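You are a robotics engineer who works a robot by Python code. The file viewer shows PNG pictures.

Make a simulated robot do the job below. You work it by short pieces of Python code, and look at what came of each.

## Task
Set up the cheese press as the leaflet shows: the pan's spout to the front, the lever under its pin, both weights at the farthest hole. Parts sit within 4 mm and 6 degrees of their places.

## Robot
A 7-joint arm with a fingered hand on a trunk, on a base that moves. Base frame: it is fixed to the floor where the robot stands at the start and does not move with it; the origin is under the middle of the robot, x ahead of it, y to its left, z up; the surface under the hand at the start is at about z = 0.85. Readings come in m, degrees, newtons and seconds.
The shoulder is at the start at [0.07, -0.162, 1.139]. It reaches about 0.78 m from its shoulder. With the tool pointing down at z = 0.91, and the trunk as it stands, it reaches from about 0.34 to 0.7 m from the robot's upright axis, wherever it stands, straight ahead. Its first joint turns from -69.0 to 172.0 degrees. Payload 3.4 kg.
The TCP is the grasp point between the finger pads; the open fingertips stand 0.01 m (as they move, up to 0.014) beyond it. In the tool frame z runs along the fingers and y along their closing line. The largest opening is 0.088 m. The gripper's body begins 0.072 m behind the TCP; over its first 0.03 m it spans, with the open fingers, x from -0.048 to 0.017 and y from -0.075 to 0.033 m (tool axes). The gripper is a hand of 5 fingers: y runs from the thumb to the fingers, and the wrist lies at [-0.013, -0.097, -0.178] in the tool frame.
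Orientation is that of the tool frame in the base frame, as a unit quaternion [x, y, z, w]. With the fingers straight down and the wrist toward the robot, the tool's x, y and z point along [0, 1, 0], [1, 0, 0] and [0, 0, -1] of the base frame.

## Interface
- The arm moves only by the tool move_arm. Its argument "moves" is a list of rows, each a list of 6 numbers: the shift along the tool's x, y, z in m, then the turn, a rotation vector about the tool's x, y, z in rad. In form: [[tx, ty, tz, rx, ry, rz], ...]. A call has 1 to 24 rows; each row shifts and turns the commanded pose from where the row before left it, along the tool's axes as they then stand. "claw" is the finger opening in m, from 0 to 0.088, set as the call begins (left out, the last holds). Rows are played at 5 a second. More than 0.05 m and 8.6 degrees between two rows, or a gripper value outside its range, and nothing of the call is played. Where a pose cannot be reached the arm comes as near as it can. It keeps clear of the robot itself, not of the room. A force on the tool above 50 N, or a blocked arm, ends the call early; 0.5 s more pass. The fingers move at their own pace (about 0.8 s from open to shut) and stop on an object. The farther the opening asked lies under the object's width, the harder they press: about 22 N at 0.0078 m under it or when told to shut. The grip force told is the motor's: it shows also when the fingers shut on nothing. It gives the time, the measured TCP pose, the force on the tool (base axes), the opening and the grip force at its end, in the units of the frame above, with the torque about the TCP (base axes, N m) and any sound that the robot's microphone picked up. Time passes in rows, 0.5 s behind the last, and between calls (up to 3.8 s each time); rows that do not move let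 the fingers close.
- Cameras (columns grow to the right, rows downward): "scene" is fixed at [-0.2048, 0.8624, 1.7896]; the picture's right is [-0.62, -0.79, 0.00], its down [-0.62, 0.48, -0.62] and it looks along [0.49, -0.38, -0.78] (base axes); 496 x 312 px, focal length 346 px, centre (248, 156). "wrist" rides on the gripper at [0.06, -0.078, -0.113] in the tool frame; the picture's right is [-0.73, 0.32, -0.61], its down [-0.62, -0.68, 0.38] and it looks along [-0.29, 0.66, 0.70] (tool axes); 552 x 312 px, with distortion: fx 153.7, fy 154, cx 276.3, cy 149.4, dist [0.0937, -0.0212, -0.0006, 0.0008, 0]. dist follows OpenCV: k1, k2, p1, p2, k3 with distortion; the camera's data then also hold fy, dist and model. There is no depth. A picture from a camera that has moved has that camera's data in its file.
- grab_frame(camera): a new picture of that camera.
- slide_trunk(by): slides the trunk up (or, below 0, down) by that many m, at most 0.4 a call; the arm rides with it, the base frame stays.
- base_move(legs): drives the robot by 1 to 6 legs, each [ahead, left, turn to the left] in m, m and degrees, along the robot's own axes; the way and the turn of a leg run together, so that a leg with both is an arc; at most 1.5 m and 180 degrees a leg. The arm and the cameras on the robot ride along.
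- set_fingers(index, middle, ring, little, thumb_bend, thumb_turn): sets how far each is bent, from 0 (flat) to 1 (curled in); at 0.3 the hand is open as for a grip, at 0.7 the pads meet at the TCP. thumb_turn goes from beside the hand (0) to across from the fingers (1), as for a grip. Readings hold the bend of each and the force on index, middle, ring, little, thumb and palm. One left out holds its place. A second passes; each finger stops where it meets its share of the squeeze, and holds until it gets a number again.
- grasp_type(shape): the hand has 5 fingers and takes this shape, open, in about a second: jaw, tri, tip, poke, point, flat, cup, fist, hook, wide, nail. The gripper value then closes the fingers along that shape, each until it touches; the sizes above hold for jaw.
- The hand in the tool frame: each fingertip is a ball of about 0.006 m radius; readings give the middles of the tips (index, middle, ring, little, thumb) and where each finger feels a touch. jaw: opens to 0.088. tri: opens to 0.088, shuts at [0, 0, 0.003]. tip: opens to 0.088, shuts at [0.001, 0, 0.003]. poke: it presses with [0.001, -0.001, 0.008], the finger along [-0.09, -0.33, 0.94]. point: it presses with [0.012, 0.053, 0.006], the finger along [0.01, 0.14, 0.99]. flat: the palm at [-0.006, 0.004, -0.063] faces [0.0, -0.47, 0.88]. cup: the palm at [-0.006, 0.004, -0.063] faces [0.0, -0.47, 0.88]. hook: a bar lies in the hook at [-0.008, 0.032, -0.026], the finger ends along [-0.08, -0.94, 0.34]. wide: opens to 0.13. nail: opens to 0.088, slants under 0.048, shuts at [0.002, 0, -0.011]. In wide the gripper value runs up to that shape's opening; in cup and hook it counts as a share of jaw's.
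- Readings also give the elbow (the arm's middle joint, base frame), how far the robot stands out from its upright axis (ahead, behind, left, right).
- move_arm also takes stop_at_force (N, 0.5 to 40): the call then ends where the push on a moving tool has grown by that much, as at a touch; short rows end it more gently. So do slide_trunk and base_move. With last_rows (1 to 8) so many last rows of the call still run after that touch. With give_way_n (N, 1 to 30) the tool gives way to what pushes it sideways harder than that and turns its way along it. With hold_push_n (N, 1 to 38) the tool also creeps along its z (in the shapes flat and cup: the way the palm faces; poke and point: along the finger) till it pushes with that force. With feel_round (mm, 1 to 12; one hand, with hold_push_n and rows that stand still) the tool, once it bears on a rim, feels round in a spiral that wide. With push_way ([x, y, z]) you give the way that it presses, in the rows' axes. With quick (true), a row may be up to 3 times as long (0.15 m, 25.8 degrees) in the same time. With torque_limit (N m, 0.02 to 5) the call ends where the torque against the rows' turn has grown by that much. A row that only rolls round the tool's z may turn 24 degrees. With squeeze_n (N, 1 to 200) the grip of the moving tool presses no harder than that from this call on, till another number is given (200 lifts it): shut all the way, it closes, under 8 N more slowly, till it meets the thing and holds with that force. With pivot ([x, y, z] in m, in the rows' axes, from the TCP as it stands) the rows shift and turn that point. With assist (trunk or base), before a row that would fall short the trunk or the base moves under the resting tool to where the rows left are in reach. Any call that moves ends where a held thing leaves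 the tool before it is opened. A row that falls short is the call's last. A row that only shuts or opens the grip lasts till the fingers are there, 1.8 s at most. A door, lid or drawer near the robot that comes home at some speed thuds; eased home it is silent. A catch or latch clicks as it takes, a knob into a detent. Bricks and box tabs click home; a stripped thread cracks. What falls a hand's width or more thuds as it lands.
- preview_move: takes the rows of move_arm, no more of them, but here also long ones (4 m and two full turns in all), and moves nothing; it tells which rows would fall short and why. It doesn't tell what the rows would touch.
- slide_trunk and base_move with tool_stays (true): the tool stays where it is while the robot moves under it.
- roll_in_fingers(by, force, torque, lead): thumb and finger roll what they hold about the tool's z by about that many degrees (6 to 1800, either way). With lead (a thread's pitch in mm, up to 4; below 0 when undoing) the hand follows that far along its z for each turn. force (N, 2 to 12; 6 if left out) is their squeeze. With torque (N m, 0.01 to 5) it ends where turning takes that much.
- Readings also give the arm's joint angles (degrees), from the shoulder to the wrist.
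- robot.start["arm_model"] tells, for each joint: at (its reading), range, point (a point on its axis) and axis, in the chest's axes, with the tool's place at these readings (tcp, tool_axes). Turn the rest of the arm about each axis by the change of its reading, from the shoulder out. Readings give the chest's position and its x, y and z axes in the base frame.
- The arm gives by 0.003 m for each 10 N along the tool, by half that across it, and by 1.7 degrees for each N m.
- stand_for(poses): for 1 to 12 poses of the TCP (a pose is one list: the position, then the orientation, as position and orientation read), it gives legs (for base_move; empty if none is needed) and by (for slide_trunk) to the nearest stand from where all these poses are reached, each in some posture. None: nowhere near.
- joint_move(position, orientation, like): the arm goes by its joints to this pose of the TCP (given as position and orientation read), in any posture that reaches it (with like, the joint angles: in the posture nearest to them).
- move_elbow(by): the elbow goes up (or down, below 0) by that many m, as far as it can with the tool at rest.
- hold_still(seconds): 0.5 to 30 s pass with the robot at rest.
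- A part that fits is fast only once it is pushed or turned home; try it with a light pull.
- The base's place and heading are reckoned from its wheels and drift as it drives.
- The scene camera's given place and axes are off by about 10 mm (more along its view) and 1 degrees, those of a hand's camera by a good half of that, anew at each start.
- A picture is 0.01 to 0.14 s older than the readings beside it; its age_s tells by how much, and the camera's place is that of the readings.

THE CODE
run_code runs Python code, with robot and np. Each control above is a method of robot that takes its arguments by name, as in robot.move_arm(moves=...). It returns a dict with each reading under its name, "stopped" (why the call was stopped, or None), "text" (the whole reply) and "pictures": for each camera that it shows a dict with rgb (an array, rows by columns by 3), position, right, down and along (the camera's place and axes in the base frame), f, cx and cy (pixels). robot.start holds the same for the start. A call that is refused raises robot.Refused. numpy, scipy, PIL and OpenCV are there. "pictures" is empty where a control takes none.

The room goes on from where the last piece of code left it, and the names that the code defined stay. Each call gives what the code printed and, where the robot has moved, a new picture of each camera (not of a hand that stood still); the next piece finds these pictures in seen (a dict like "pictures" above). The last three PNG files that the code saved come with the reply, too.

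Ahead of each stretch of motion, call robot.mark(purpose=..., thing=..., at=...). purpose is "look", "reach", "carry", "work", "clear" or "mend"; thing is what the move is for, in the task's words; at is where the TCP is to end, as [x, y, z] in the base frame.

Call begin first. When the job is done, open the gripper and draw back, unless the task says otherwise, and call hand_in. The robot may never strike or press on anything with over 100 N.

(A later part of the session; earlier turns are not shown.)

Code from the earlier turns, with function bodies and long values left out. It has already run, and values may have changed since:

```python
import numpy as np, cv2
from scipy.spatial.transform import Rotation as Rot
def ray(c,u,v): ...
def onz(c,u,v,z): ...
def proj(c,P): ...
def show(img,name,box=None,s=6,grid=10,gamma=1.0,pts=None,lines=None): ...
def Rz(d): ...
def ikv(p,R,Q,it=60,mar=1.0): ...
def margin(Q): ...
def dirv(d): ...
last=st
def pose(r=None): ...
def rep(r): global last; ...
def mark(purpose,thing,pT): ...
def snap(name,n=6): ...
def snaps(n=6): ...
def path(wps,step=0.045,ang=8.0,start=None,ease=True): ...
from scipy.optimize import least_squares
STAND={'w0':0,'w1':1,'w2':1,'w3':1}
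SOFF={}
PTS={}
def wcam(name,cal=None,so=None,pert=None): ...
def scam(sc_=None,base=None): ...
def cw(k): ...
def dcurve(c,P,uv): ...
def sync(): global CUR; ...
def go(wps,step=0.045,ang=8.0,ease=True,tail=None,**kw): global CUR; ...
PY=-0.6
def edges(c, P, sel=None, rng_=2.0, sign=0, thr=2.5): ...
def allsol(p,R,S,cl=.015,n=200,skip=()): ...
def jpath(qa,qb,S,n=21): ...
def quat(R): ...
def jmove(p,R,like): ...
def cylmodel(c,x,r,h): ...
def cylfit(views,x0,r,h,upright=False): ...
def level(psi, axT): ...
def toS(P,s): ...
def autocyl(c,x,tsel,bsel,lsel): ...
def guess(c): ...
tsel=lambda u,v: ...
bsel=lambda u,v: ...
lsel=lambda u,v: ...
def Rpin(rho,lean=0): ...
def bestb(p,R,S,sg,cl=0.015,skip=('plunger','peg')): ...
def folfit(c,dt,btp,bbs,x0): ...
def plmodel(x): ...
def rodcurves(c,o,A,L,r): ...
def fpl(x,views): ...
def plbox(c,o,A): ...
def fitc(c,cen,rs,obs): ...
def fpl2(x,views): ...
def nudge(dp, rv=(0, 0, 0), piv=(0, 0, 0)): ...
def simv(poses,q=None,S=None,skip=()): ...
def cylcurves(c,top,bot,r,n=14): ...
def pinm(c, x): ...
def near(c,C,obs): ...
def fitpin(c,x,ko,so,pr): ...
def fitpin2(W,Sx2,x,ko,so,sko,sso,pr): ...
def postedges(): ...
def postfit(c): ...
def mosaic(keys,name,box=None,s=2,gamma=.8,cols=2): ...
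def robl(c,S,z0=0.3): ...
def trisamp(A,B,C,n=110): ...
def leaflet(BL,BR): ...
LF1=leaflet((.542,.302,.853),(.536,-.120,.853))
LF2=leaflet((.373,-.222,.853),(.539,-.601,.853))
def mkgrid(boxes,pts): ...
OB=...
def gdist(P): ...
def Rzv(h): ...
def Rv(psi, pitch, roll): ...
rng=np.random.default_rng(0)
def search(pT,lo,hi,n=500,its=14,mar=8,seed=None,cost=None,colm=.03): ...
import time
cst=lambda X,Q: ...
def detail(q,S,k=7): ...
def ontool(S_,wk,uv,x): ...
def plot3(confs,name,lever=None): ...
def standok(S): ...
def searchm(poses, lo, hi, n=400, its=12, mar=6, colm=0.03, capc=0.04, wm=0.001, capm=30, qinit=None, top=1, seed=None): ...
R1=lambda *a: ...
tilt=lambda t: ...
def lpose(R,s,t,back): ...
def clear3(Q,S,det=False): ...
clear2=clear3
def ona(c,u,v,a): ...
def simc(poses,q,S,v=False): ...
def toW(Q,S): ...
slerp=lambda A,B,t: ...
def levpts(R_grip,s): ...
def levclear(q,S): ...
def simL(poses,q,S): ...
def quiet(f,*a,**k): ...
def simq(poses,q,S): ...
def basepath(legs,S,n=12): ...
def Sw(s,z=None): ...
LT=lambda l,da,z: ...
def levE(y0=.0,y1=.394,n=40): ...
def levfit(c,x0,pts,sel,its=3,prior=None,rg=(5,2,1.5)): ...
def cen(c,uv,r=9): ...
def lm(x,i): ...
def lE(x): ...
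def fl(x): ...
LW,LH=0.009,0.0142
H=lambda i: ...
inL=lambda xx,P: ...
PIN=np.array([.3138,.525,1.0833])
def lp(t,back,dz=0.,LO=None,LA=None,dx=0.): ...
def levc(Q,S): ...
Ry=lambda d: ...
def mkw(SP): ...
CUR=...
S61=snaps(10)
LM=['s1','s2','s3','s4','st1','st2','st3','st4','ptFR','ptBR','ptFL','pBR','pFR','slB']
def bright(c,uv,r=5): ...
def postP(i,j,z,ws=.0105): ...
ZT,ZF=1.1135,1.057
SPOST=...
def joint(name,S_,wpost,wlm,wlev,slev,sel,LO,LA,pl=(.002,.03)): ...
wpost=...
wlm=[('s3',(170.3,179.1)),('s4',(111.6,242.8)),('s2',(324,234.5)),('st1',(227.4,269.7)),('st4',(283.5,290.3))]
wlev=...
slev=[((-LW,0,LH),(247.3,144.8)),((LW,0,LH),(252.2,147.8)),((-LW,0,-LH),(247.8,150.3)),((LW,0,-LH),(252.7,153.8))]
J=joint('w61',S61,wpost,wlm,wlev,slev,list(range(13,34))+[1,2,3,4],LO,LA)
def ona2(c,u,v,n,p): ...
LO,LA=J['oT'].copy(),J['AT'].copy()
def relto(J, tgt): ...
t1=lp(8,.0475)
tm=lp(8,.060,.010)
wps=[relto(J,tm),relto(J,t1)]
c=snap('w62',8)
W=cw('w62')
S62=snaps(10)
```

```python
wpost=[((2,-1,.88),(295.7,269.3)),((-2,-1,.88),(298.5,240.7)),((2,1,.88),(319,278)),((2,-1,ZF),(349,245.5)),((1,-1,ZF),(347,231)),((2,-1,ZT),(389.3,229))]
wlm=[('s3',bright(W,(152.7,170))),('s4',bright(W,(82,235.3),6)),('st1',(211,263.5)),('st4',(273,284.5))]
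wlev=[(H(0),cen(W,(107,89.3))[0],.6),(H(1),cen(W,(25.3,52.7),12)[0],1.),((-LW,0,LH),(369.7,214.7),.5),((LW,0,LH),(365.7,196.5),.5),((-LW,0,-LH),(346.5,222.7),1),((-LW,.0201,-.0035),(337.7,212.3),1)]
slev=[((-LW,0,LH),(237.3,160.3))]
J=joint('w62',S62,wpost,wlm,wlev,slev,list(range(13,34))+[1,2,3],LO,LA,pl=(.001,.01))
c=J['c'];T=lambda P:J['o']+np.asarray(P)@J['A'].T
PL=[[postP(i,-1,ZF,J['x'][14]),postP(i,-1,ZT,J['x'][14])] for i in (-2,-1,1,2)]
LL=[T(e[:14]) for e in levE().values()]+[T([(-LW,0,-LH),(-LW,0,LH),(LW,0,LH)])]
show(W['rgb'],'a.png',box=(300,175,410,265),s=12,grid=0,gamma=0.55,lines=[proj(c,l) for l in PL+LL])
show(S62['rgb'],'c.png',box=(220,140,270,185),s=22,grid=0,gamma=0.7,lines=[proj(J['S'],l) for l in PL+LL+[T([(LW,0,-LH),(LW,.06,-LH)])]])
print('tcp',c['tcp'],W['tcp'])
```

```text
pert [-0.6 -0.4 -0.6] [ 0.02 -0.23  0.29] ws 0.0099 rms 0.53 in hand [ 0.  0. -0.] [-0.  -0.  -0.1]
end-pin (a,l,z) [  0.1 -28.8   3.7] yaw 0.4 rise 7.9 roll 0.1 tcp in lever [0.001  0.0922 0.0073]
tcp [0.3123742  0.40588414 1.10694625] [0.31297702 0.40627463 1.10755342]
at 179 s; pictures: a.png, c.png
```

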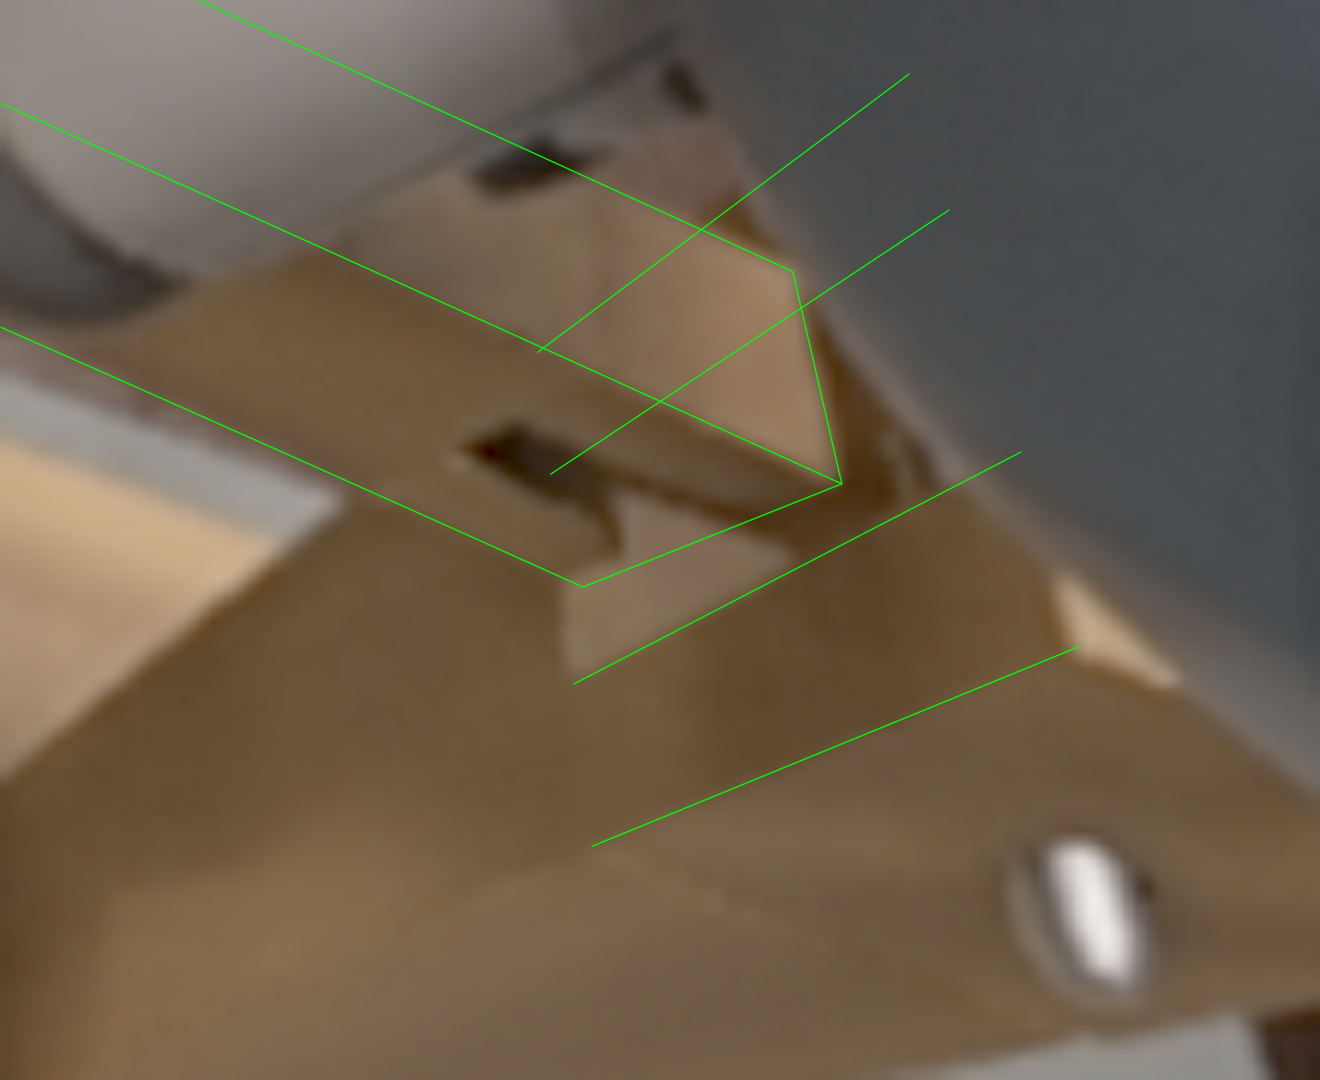

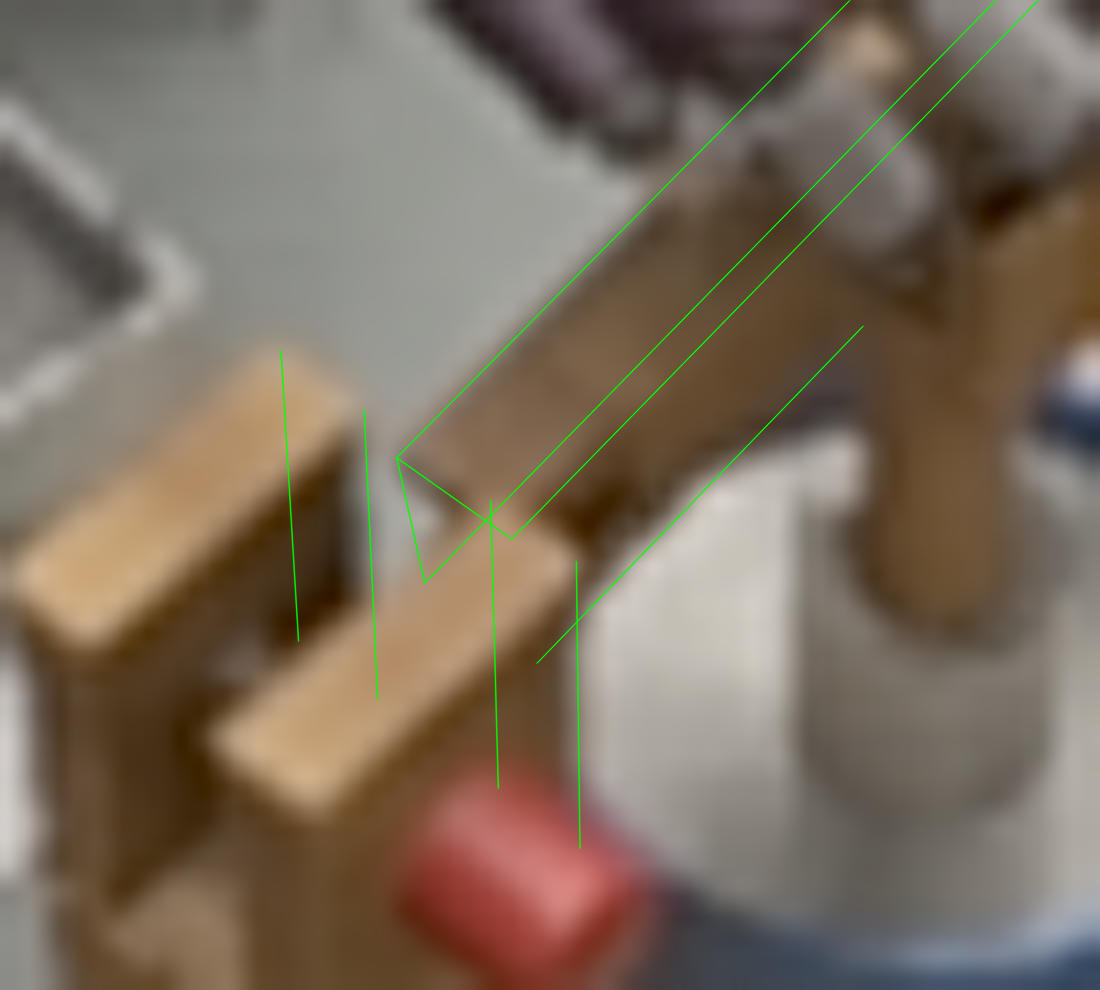

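```python
LO,LA=J['oT'].copy(),J['AT'].copy()
go([relto(J,lp(8,.040)),relto(J,lp(8,.006))],step=0.004,ease=False,stop_at_force=2.5)
c=snap('w63',8);STAND['w63']=5;W=cw('w63');S63=snaps(10)
o=W['tcp']+W['Rt']@LO;print('end-pin',((o-PIN)*1000).round(1),last['bend'])
show(c['rgb'],'a.png',box=(240,150,420,285),s=8,grid=10,gamma=0.55)
show(S63['rgb'],'c.png',box=(210,120,285,195),s=15,grid=5,gamma=0.7)
```

```text
t 181.8 stop None p [0.303  0.4452 1.1034] psi 173.6 z [-0.118 -0.447 -0.887] F [-0.1  0.2 -0.4] T [ 0.14 -0.    0.03] w 0.0103 gf 22.7
   q [73.2, 13.0, -111.1, 106.3, 117.9, -65.7, -55.6] S [ 0.141  0.321 29.323  1.439] ff [10.2, 9.9, 5.2, 0.1, 19.7, 0.0]
    ['touch: [[0.0061, 0.0083, 0.0027], [-0.0077, 0.0093, 0.0043], [-0.0263, 0.006, -0.0147], -, [-0.001, -0.0091, 0.0019]]', "joints allow a turn about the tool's z of: [150.0, -60.0]"]
   err mm [ 1.2  4.1 -0.3] deg 0.5
end-pin [ 1.6 10.1 -0.5] [0.65, 0.63, 0.84, 1.0, 0.62, 1.0]
at 182 s; pictures: scene, wrist, a.png, c.png
```

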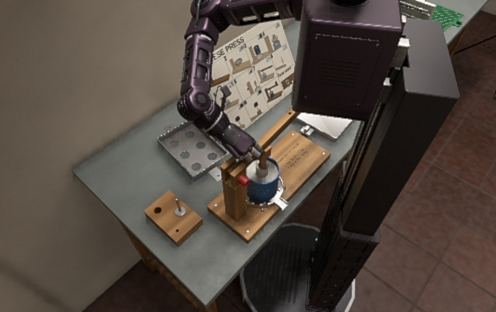

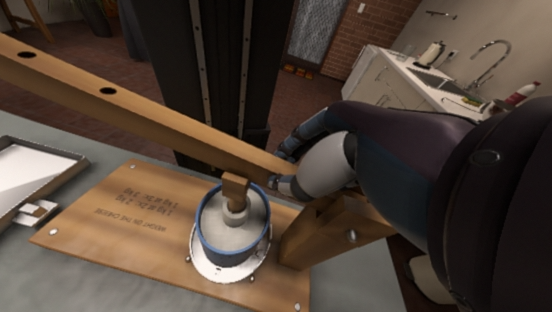

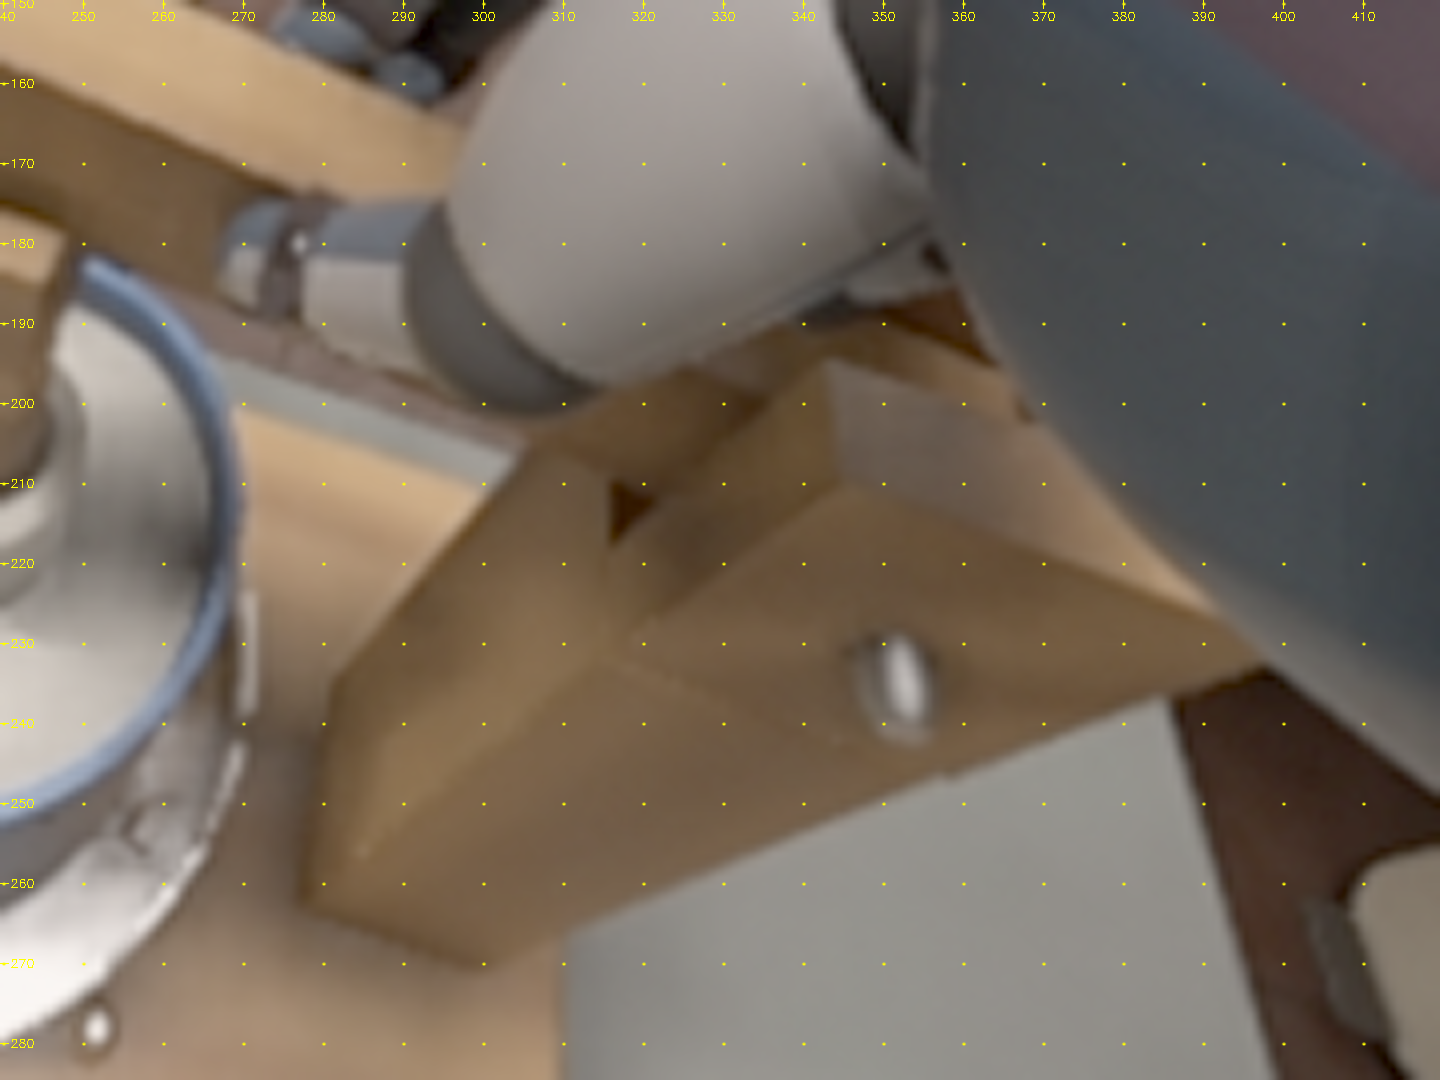

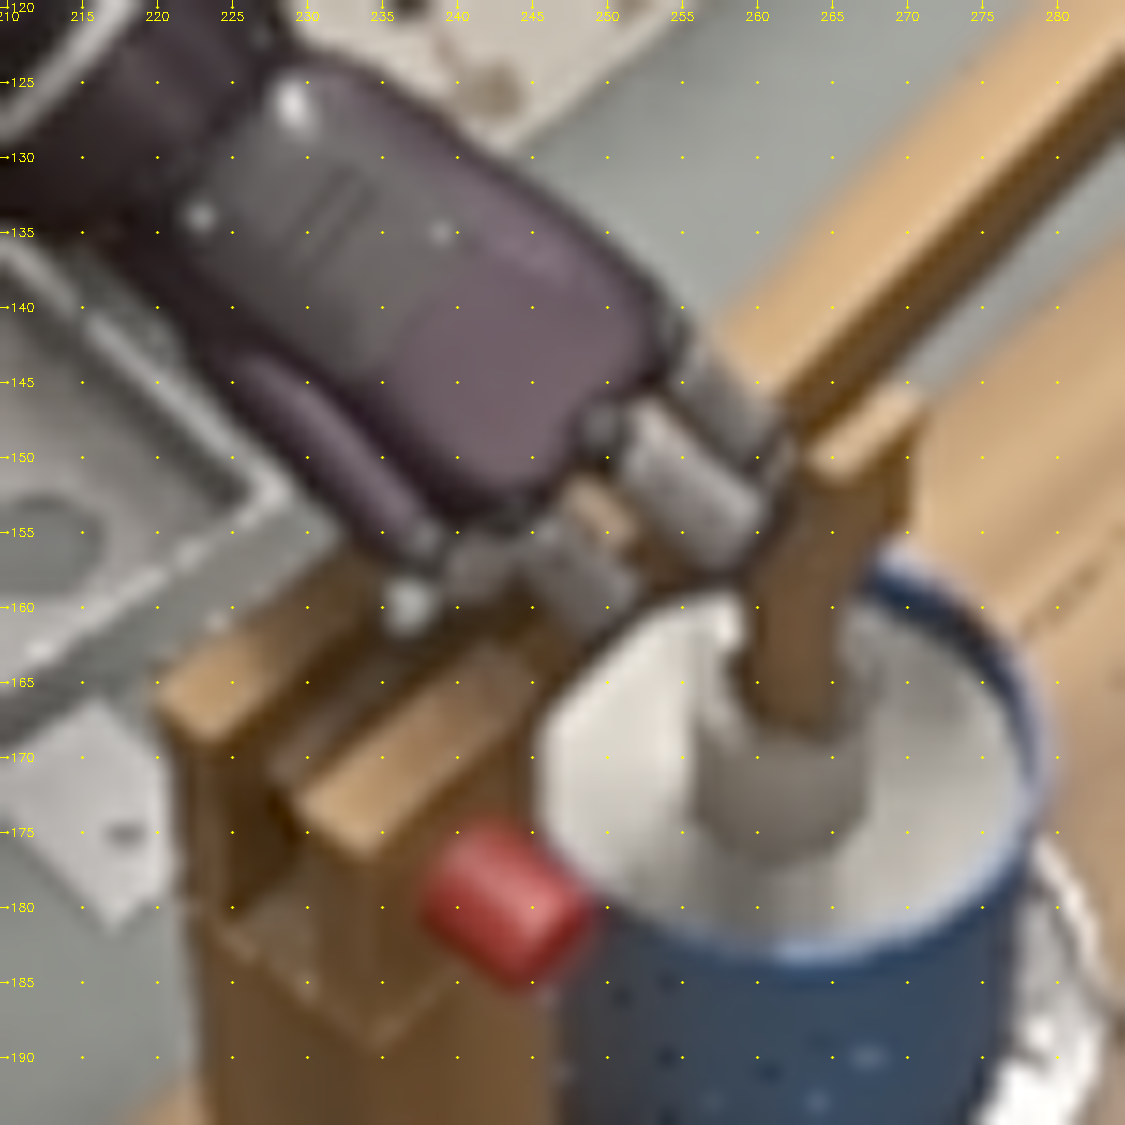

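```python
ref=lp(8,.006);C0=CUR
rel=lambda tgt,d=(0,0,0):(C0[0]+tgt[0]-ref[0]+np.array(d),tgt[1]@ref[1].T@C0[1])
go([rel(lp(4,.004),(-.0006,0,0)),rel(lp(0.5,.002),(-.0008,0,0)),rel(lp(0,-.002),(-.0008,0,0))],step=0.003,ang=1.2,ease=False,stop_at_force=3)
c=snap('w64',8);STAND['w64']=5;W=cw('w64');S64=snaps(10)
o=W['tcp']+W['Rt']@LO;print('end-pin',((o-PIN)*1000).round(1),last['bend'])
show(c['rgb'],'a.png',box=(200,140,420,285),s=6,grid=10,gamma=0.55)
show(S64['rgb'],'c.png',box=(210,100,305,195),s=12,grid=5,gamma=0.7)
show(c['rgb'],'b.png',s=3,grid=20,gamma=0.6,lines=[proj(W,o+e@(W['Rt']@LA).T) for e in levE().values()])
```

```text
t 184.3 stop stopped in row 8: the force on the tool changed by as much as was asked; the commanded pose now lies on the row's line, as far along as the tool got p [0.3025 0.449  1.0919] psi 174.1 z [-0.115 -0.319 -0.941] F [ 0.8 -2.5  0.3] T [ 0.11 -0.04 -0.03] w 0.0103 gf 22.9
   q [71.9, 15.7, -110.7, 109.7, 112.0, -60.6, -57.8] S [ 0.142  0.319 29.323  1.438] ff [10.5, 9.7, 4.5, 0.0, 20.3, 0.1]
    ['touch: [[0.0052, 0.0078, 0.0027], [-0.0077, 0.0091, 0.0038], [-0.0253, 0.0072, -0.0156], -, [-0.0011, -0.009, 0.0029]]', "joints allow a turn about the tool's z of: [120.0, -90.0]", "stopped in row 8: the force on the tool changed by as much as was asked; the commanded pose now lies on the row's line, as far along as the tool got"]
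   err mm [ 1.4  1.7 -0.5] deg 0.5
end-pin [-0.1 16.5  0.7] [0.65, 0.64, 0.83, 1.0, 0.62, 1.0]
at 184 s; pictures: scene, wrist, a.png, c.png, b.png
```

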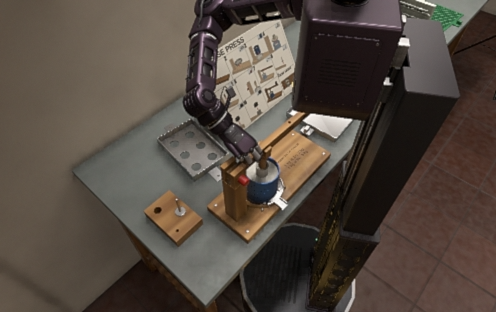

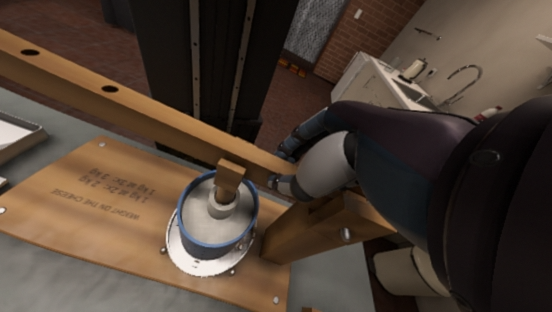

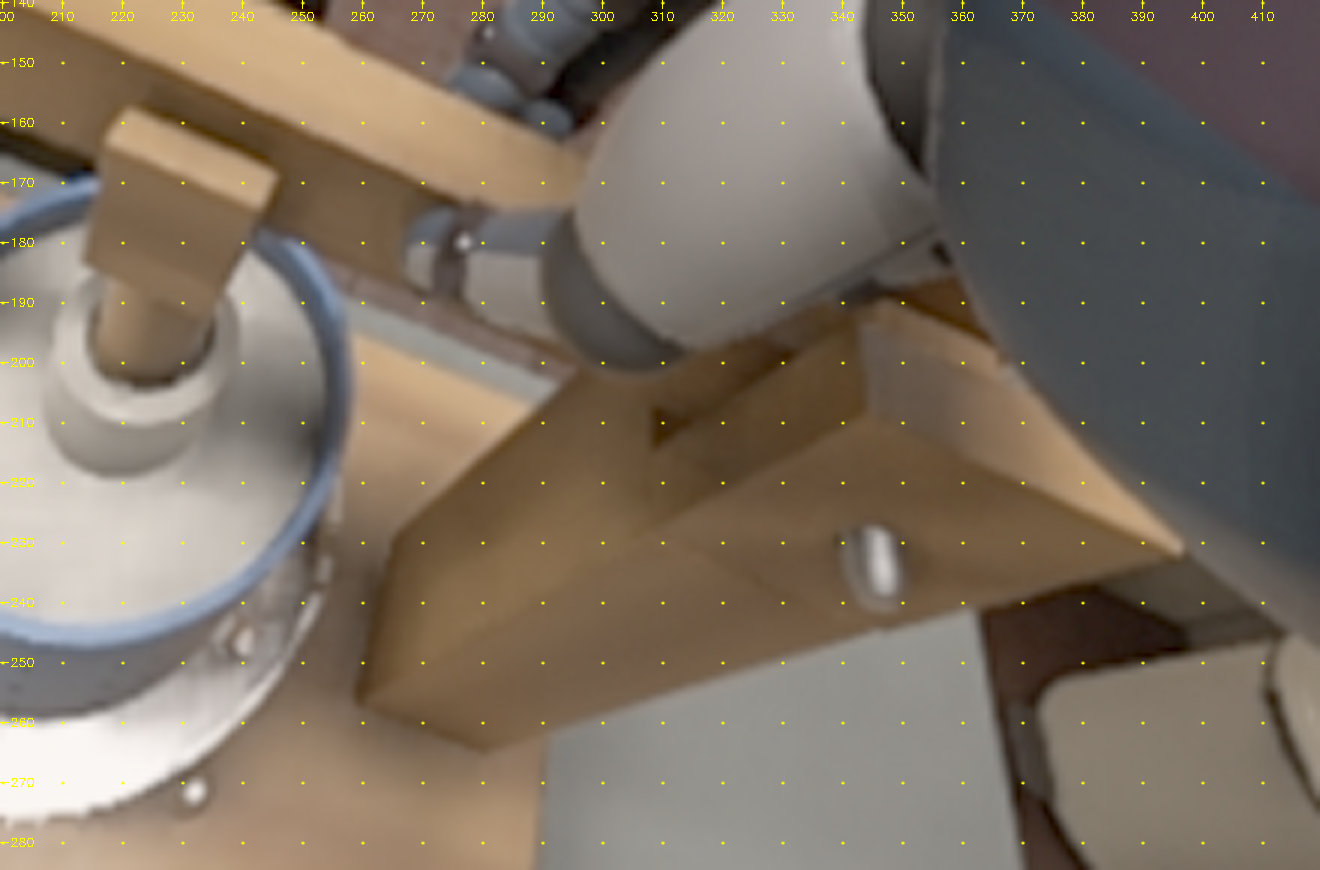

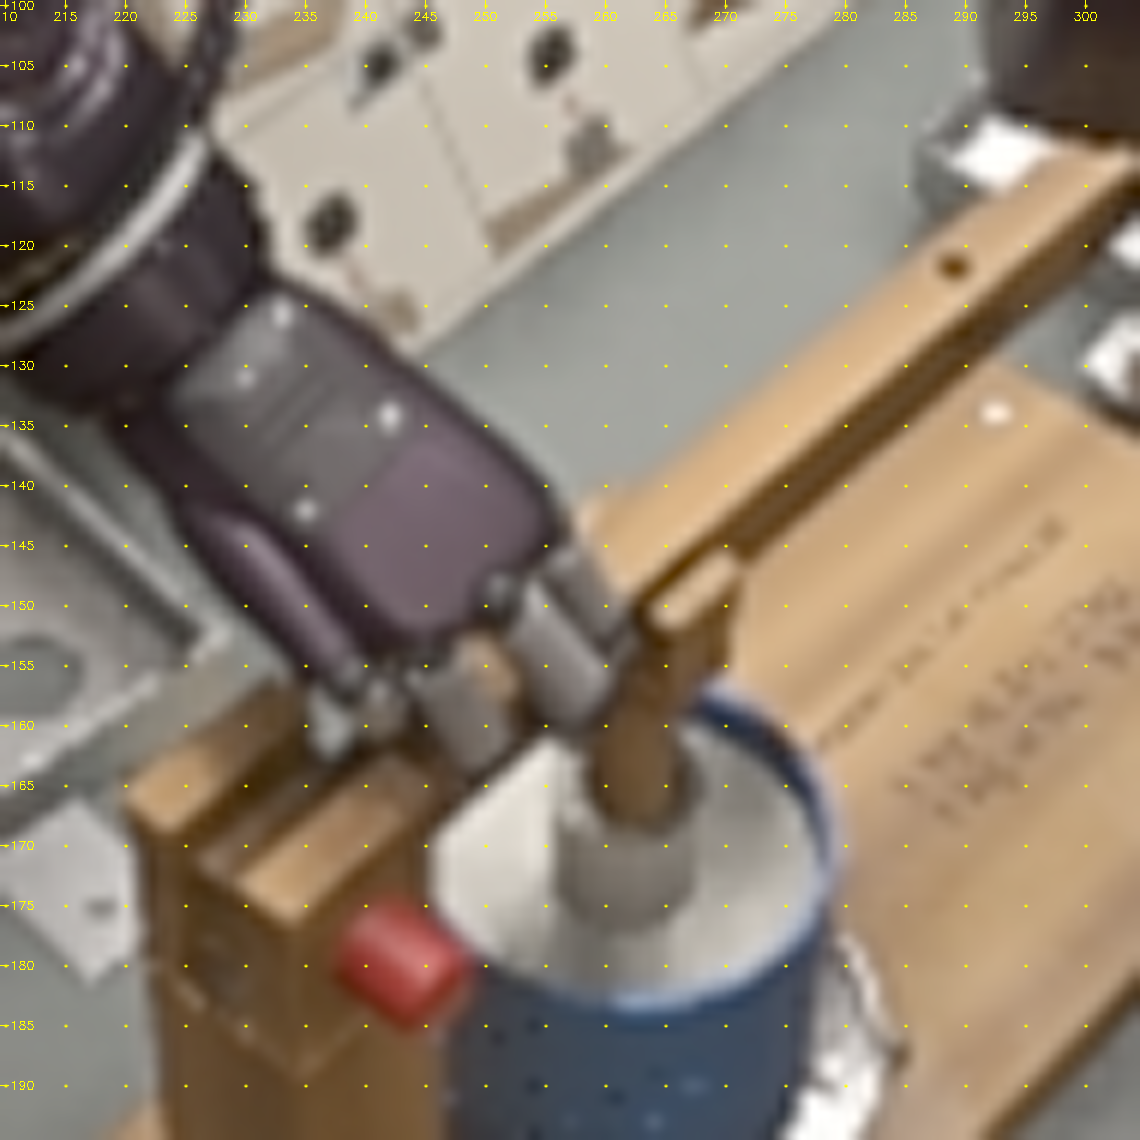

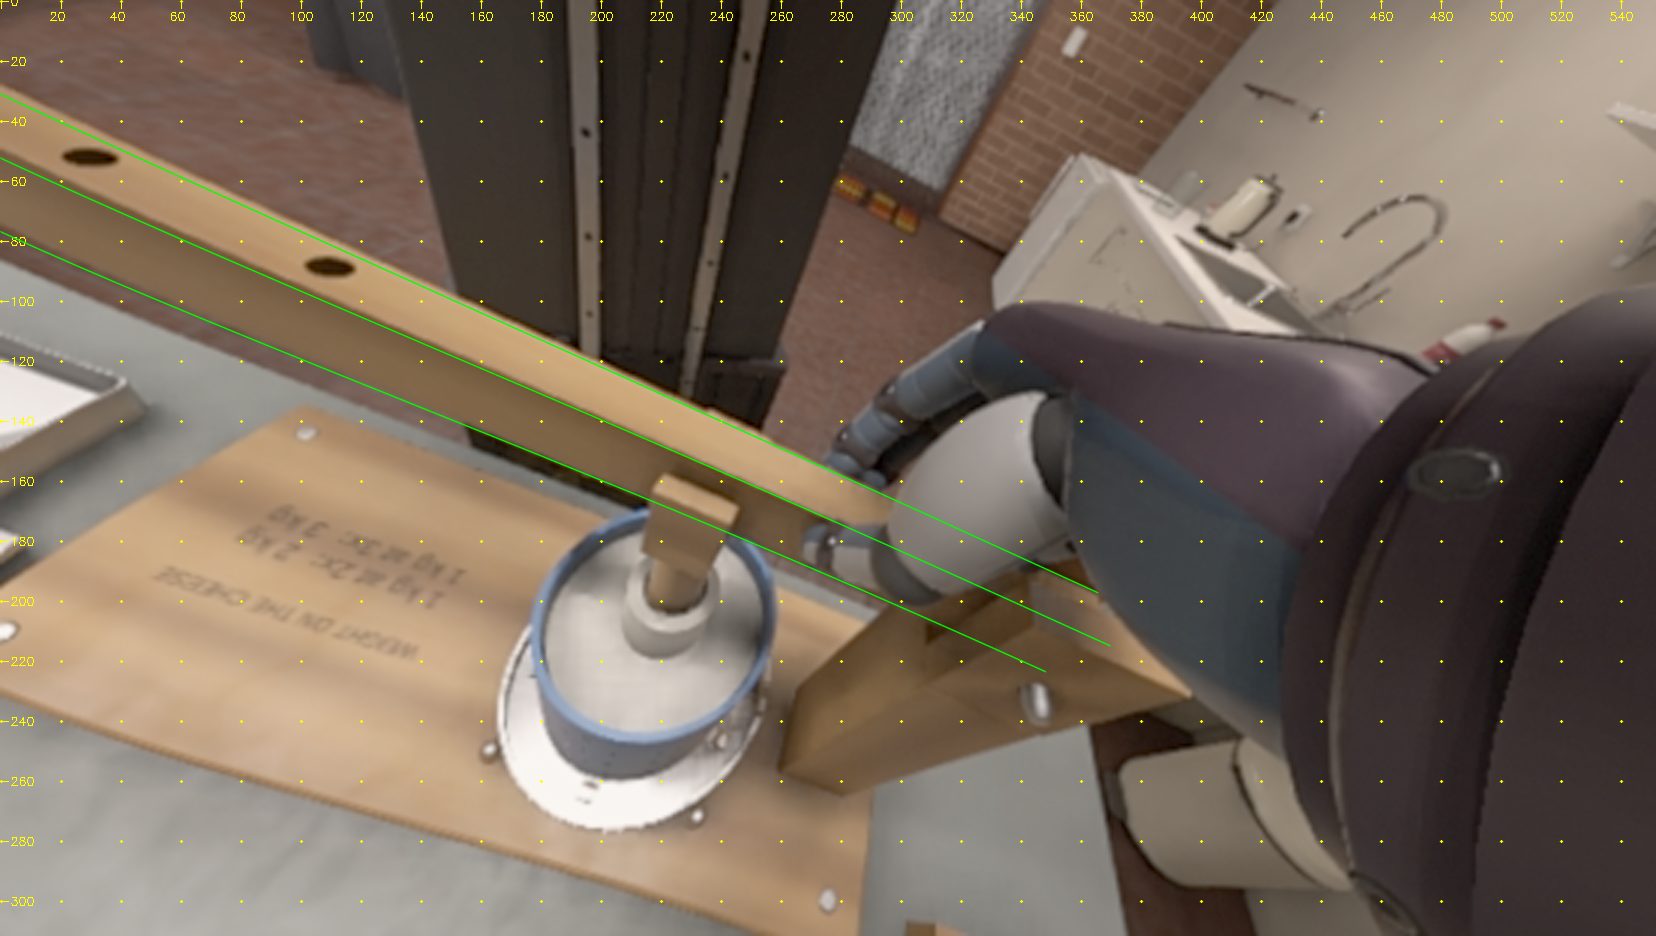

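```python
OB2=dict(OB);OB2['lever']=([.302,.148,1.069],[.323,.542,1.099]);OB2.pop('peg');GRID=mkgrid(OB2.values(),[LF1,LF2])
PEG=np.array([.4405,.635,.956]);H3=np.array([.3105,.189,1.098]);W1=np.array([.298,-.160,.867]);W2=np.array([.783,-.260,.867])
IGN=True
def bestpsi(p,S,seeds,psis=np.arange(-180,180,15.),pit=0,mar=6):
    n=len(seeds);ps=np.repeat(psis,n);R=Rv(ps,ps*0+pit,ps*0);Rb=Rz(S[2]).T
    Q=np.tile(seeds,(len(psis),1)).astype(float);Q[:,6]=np.clip(Q[:,6]-(ps-S[2]),-165,165)
    Q,e=ikv(Rb@(np.array(p)-[S[0],S[1],S[3]]),Rb@R,Q,it=30,mar=mar);cl=clear2(Q,S);m=margin(Q)
    sc=np.where((e<1e-3)&(Q[:,5]<-12),np.minimum(m,28)+1000*np.minimum(cl,.035)-35,-99);return ps,Q,sc,cl,m
SE=np.array([[90,30,-120,90,70,-45,70],[75,45,-100,100,60,-50,70],[60,60,-80,100,60,-50,60],[100,15,-130,80,90,-50,80]])
for h in (25,45,65):
  for l in (-.16,-.09,-.02):
    a=.2-.042+.055*np.cos(np.radians(h))-.115*np.sin(np.radians(h));print('h',h,'l',l,'a %.3f'%a)
    for nm,p,zs in (('place',H3+[0,0,.085],(1.45,)),('W1',W1,(1.45,1.33)),('W2',W2,(1.36,1.3,1.22))):
        b=[]
        for z in zs:
            ps,Q,sc,cl,m=bestpsi(p,(a,l,h,z),SE);i=sc.argmax();b.append((sc[i],z,ps[i],cl[i],m[i],Q[i].round(),sorted(set(ps[sc>12].astype(int).tolist()))))
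        b.sort(key=lambda t:-t[0]);print('    ',nm,'sc %.0f z %.2f psi %.0f cl %.3f m %.0f'%b[0][:5],b[0][5],b[0][6])
```

```text
h 25 l -0.16 a 0.159
     place sc 17 z 1.45 psi 120 cl 0.110 m 17 [ 69.  -6. -90. 102.  62. -60.  13.] [90, 105, 120, 135, 150]
     W1 sc 28 z 1.45 psi 60 cl 0.069 m 35 [ -4.  40. -87. 101. -45. -46.  81.] [45, 60, 75, 90, 105, 120, 135, 150, 165]
     W2 sc 24 z 1.36 psi -45 cl 0.038 m 24 [  64.   36. -117.   58.   48.  -57.  126.] [-75, -60, -45, -30, -15]
h 25 l -0.09 a 0.159
     place sc 25 z 1.45 psi 135 cl 0.112 m 25 [  83.    2. -102.  114.   76.  -44.    5.] [90, 105, 120, 135, 150, 165]
     W1 sc 28 z 1.45 psi 60 cl 0.040 m 32 [   3.   48. -103.  101.  -56.  -49.  100.] [45, 60, 75, 90, 105, 135, 150, 165]
     W2 sc 28 z 1.36 psi -45 cl 0.044 m 28 [  64.   44. -119.   60.   46.  -51.  125.] [-75, -60, -45, -30, -15]
h 25 l -0.02 a 0.159
     place sc 26 z 1.45 psi 165 cl 0.102 m 26 [  93.    5. -112.  118.  108.  -38.  -42.] [135, 150, 165]
     W1 sc 28 z 1.45 psi 45 cl 0.042 m 30 [-13.  53. -89.  97. -67. -51. 116.] [45, 60, 75, 90, 150, 165]
     W2 sc 28 z 1.36 psi -45 cl 0.046 m 28 [  62.   51. -119.   59.   46.  -44.  121.] [-75, -60, -45, -30, -15]
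h 45 l -0.16 a 0.116
     place sc 28 z 1.45 psi 120 cl 0.145 m 30 [  87.   20. -106.  114.   62.  -42.   30.] [60, 75, 90, 105, 120, 135, 150, 165]
     W1 sc 28 z 1.45 psi 75 cl 0.072 m 31 [   7.   49. -103.  101.  -52.  -50.  102.] [60, 75, 90, 105, 120, 165]
     W2 sc 28 z 1.36 psi -45 cl 0.035 m 29 [ 49.  58. -98.  55.  47. -52. 121.] [-75, -60, -45, -30, -15, 0]
h 45 l -0.09 a 0.116
     place sc 28 z 1.45 psi 165 cl 0.148 m 32 [  88.   25. -107.  112.  108.  -45.  -45.] [120, 135, 150, 165]
     W1 sc 28 z 1.45 psi 75 cl 0.056 m 31 [   0.   54. -103.   98.  -65.  -50.  113.] [45, 60, 75, 90, 105, 120, 165]
     W2 sc 28 z 1.36 psi -60 cl 0.038 m 29 [ 47.  59. -99.  47.  59. -52. 121.] [-75, -60, -45, -30, -15]
h 45 l -0.02 a 0.116
     place sc 16 z 1.45 psi 165 cl 0.148 m 16 [  97.   33. -119.  128.  104.  -35.  -41.] [165]
     W1 sc 28 z 1.45 psi 75 cl 0.079 m 36 [-19.  58. -86.  91. -84. -45. 125.] [45, 60, 75, 90, 105, 120]
     W2 sc 28 z 1.36 psi -45 cl 0.045 m 46 [  41.   67. -101.   48.   55.  -33.  114.] [-60, -45, -30]
h 65 l -0.16 a 0.077
     place sc 28 z 1.45 psi 150 cl 0.147 m 30 [  92.   49. -111.  114.  102.  -37.  -30.] [105, 120, 135, 150, 165]
     W1 sc 28 z 1.45 psi 90 cl 0.075 m 30 [   1.   56. -104.   98.  -65.  -51.  119.] [60, 75, 90, 105, 120, 135]
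     W2 sc 28 z 1.36 psi -45 cl 0.046 m 39 [  35.   69. -106.   41.   76.  -33.  115.] [-60, -45, -30]
h 65 l -0.09 a 0.077
     place sc 21 z 1.45 psi 165 cl 0.148 m 21 [ 100.   54. -123.  123.  112.  -37.  -51.] [150, 165]
     W1 sc 28 z 1.45 psi 90 cl 0.076 m 32 [-18.  57. -88.  91. -81. -49. 127.] [75, 90, 105, 120, 135]
     W2 sc 28 z 1.30 psi -45 cl 0.042 m 34 [  40.   84. -113.   56.   73.  -28.  117.] [-60, -45, -30]
h 65 l -0.02 a 0.077
     place sc 8 z 1.45 psi 165 cl 0.148 m 8 [ 107.   64. -134.  136.  103.  -35.  -47.] []
     W1 sc 28 z 1.45 psi 105 cl 0.070 m 32 [-21.  58. -93.  81. -99. -49. 134.] [75, 90, 105, 120, 135, 150]
     W2 sc 28 z 1.22 psi -45 cl 0.039 m 29 [  51.  100. -118.   63.   77.  -28.  101.] [-60, -45, -30]
at 184 s; pictures: none, as the robot has not moved
```

```python
IGN=True
S5=Sw(5);qn=np.array(last['joint angles']);p0,R0_=W['tcp'],W['Rt'];Rd=lambda ps,pit=0:R1(ps,pit,0)
def run(w,st,q,S,**k):
    Q,e,c_,m=simq(path(w,start=st,step=.06,ang=11)[1],q,S);return Q,e,c_.min(),m.min(),np.abs(Q[:,5]).min()
def chestrel(p,R,Sf,St): return Rz(St[2]-Sf[2])@(np.array(p)-[Sf[0],Sf[1],Sf[3]])+[St[0],St[1],St[3]],Rz(St[2]-Sf[2])@R
def plan(SW,pk,pp,p1,p2,z2,v=False):
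    out=[];gp=PEG-[0,0,.008]
    w=[(p0+[0,-.004,.05],R0_),(np.array([.40,.55,1.15]),slerp(R0_,Rd(pk),.6)),(gp+[0,0,.09],Rd(pk)),(gp,Rd(pk))];r=run(w,(p0,R0_),qn,S5);out.append(r)
    top=(np.array([H3[0],H3[1],1.215]),Rd(pp));tr=chestrel(*top,SW,S5)
    r=run([(gp+[0,0,.07],Rd(pk)),tr],(gp,Rd(pk)),r[0][-1],S5);out.append(r)
    pl=(np.array([H3[0],H3[1],1.116]),Rd(pp))
    r=run([pl,top],top,r[0][-1],SW);out.append(r)
    w=[(np.array([.36,.02,1.13]),slerp(Rd(pp),Rd(p1),.5)),(W1+[0,0,.08],Rd(p1)),(W1,Rd(p1))]
    r=run(w,top,r[0][-1],SW);out.append(r)
    r=run(w[-2::-1]+[top,pl,top],w[-1],r[0][-1],SW);out.append(r)
    SZ=SW[:3]+(z2,);hi=(W2+[0,0,SW[3]-z2+.17],Rd(p2))
    w=[(np.array([.55,.0,1.2]),Rd((pp+p2)/2,8)),(np.array([.73,-.22,1.17]),Rd(p2,5)),hi]
    r=run(w,top,r[0][-1],SW);out.append(r)
    r=run([(W2,Rd(p2))],(W2+[0,0,.17],Rd(p2)),r[0][-1],SZ);out.append(r)
    if v:
        for o in out: print('   e %.3f cl %.3f m %.0f j6 %.0f n %d'%(o[1:]+(len(o[0]),)),o[0][-1].round())
    return min(min(o[3] for o in out),25)+min(25,1000*min(o[2] for o in out)-15)+min(0,min(o[4] for o in out)-15)-2000*max(o[1] for o in out)-.15*sum(len(o[0]) for o in out)
res=[];t0=time.time()
while time.time()-t0<100:
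    h=rng.uniform(30,65);l=rng.uniform(-.25,-.1);a=.2-.042+.055*np.cos(np.radians(h))-.115*np.sin(np.radians(h));pp=rng.uniform(60,150)
    ar=((a,l,h,S5[3]),pp-h+S5[2]+rng.uniform(-10,25),pp,rng.uniform(45,130),rng.uniform(-60,-15),rng.uniform(1.28,1.36));res.append((plan(*ar),ar))
res.sort(key=lambda t:-t[0]);print(len(res))
for s,ar in res[:5]: print(round(s,1),np.round(ar[0],3),np.round(ar[1:],2))
plan(*res[0][1],v=True)
```

```text
187
17.4 [ 0.127 -0.231 39.524  1.438] [111.59 103.89 111.8  -24.52   1.35]
17.2 [ 0.147 -0.185 30.346  1.438] [128.02 106.89 100.3  -25.29   1.32]
17.1 [ 0.124 -0.217 41.073  1.438] [ 96.55 104.31  98.67 -27.52   1.34]
16.9 [ 0.144 -0.247 31.67   1.438] [ 93.53 101.68 114.73 -32.29   1.32]
16.9 [ 0.145 -0.229 31.605  1.438] [106.97  99.5  116.5  -44.54   1.32]
   e 0.000 cl 0.064 m 20 j6 16 n 10 [  65.    4. -121.   71.   78.  -16.   -8.]
   e 0.000 cl 0.072 m 25 j6 19 n 6 [ 89.   2. -98.  99.  64. -52.  42.]
   e 0.000 cl 0.102 m 24 j6 47 n 5 [ 90.   2. -99.  99.  64. -52.  42.]
   e 0.000 cl 0.066 m 7 j6 26 n 11 [  29.   42. -113.  102.  -22.  -26.   56.]
   e 0.000 cl 0.082 m 7 j6 31 n 14 [  92.    2. -101.   99.   65.  -49.   44.]
   e 0.000 cl 0.073 m 2 j6 52 n 14 [ 105.   61. -141.   93.   53.  -61.  115.]
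   e 0.000 cl 0.043 m 6 j6 41 n 4 [  73.   44. -139.   64.   49.  -41.  130.]
at 184 s; pictures: none, as the robot has not moved
```

```python
SW=(0.135,-0.205,36,S5[3]);plan(SW,105,107,100,-35,1.33,v=True)
mark('clear','lever',pose()[0]+[0,-.004,.05])
rep(robot.move_arm(moves=[[0]*6]*2,claw=0.036))
sync();p0,R0_=CUR
go([(p0+[0,-.006,.05],R0_)],step=0.018,ease=False)
c=snap('w65',8);STAND['w65']=5;S65=snaps(10)
gp=PEG-[0,0,.008];mark('reach','peg',gp)
w=[(toS([.40,.55,1.15],5),slerp(R0_,Rd(105),.6)),(toS(gp+[0,0,.11],5),Rd(105)),(toS(gp+[0,0,.045],5),Rd(105))]
print(robot.preview_move(moves=path(w,start=CUR)[0])['text'].split('fingertips')[0])
show(c['rgb'],'a.png',s=3,grid=20,gamma=0.6)
show(S65['rgb'],'c.png',box=(210,100,305,195),s=12,grid=5,gamma=0.7)
```

```text
e 0.000 cl 0.060 m 19 j6 18 n 10 [  63.    5. -119.   74.   56.  -18.   17.]
   e 0.000 cl 0.060 m 24 j6 23 n 6 [ 90.   1. -99. 103.  65. -51.  41.]
   e 0.000 cl 0.102 m 23 j6 46 n 5 [ 90.   1. -99. 103.  65. -51.  41.]
   e 0.000 cl 0.068 m 3 j6 34 n 11 [  27.   42. -116.  104.  -33.  -34.   72.]
   e 0.000 cl 0.068 m 3 j6 38 n 14 [  92.    1. -101.  103.   65.  -49.   42.]
   e 0.000 cl 0.073 m 2 j6 51 n 16 [ 110.   57. -145.   93.   60.  -65.  121.]
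   e 0.000 cl 0.051 m 2 j6 47 n 4 [  78.   42. -142.   67.   56.  -47.  133.]
t 186.0 stop None p [0.3037 0.4488 1.0917] psi 173.9 z [-0.118 -0.319 -0.94 ] F [ 4.4 -2.9  1.5] T [ 0.11  0.1  -0.23] w 0.0373 gf 0.1
   q [71.9, 16.0, -110.6, 109.6, 112.2, -60.7, -58.0] S [ 0.143  0.32  29.318  1.438] ff [0.0, 0.0, 0.0, 5.3, 0.0, 0.0]
    ['mean force: [1.71, -0.96, 0.65]', 'touch: [-, -, -, [-0.0419, 0.0168, -0.0361], -]', "joints allow a turn about the tool's z of: [120.0, -90.0]"]
t 187.7 stop None p [0.3035 0.4444 1.1424] psi 174.1 z [-0.115 -0.319 -0.941] F [-0.5 -0.3 -0.3] T [-0.02 -0.01 -0.02] w 0.0372 gf 0.2
   q [76.8, 18.0, -106.6, 116.7, 115.1, -62.6, -52.8] S [ 0.142  0.321 29.323  1.439] ff [0.1, 0.1, 0.1, 0.0, 0.0, 0.1]
    ["joints allow a turn about the tool's z of: [70.0, -90.0]"]
   err mm [-1.5  3.9  0.6] deg 0.2
every row is in reach
at 188 s; pictures: scene, wrist, a.png, c.png
```

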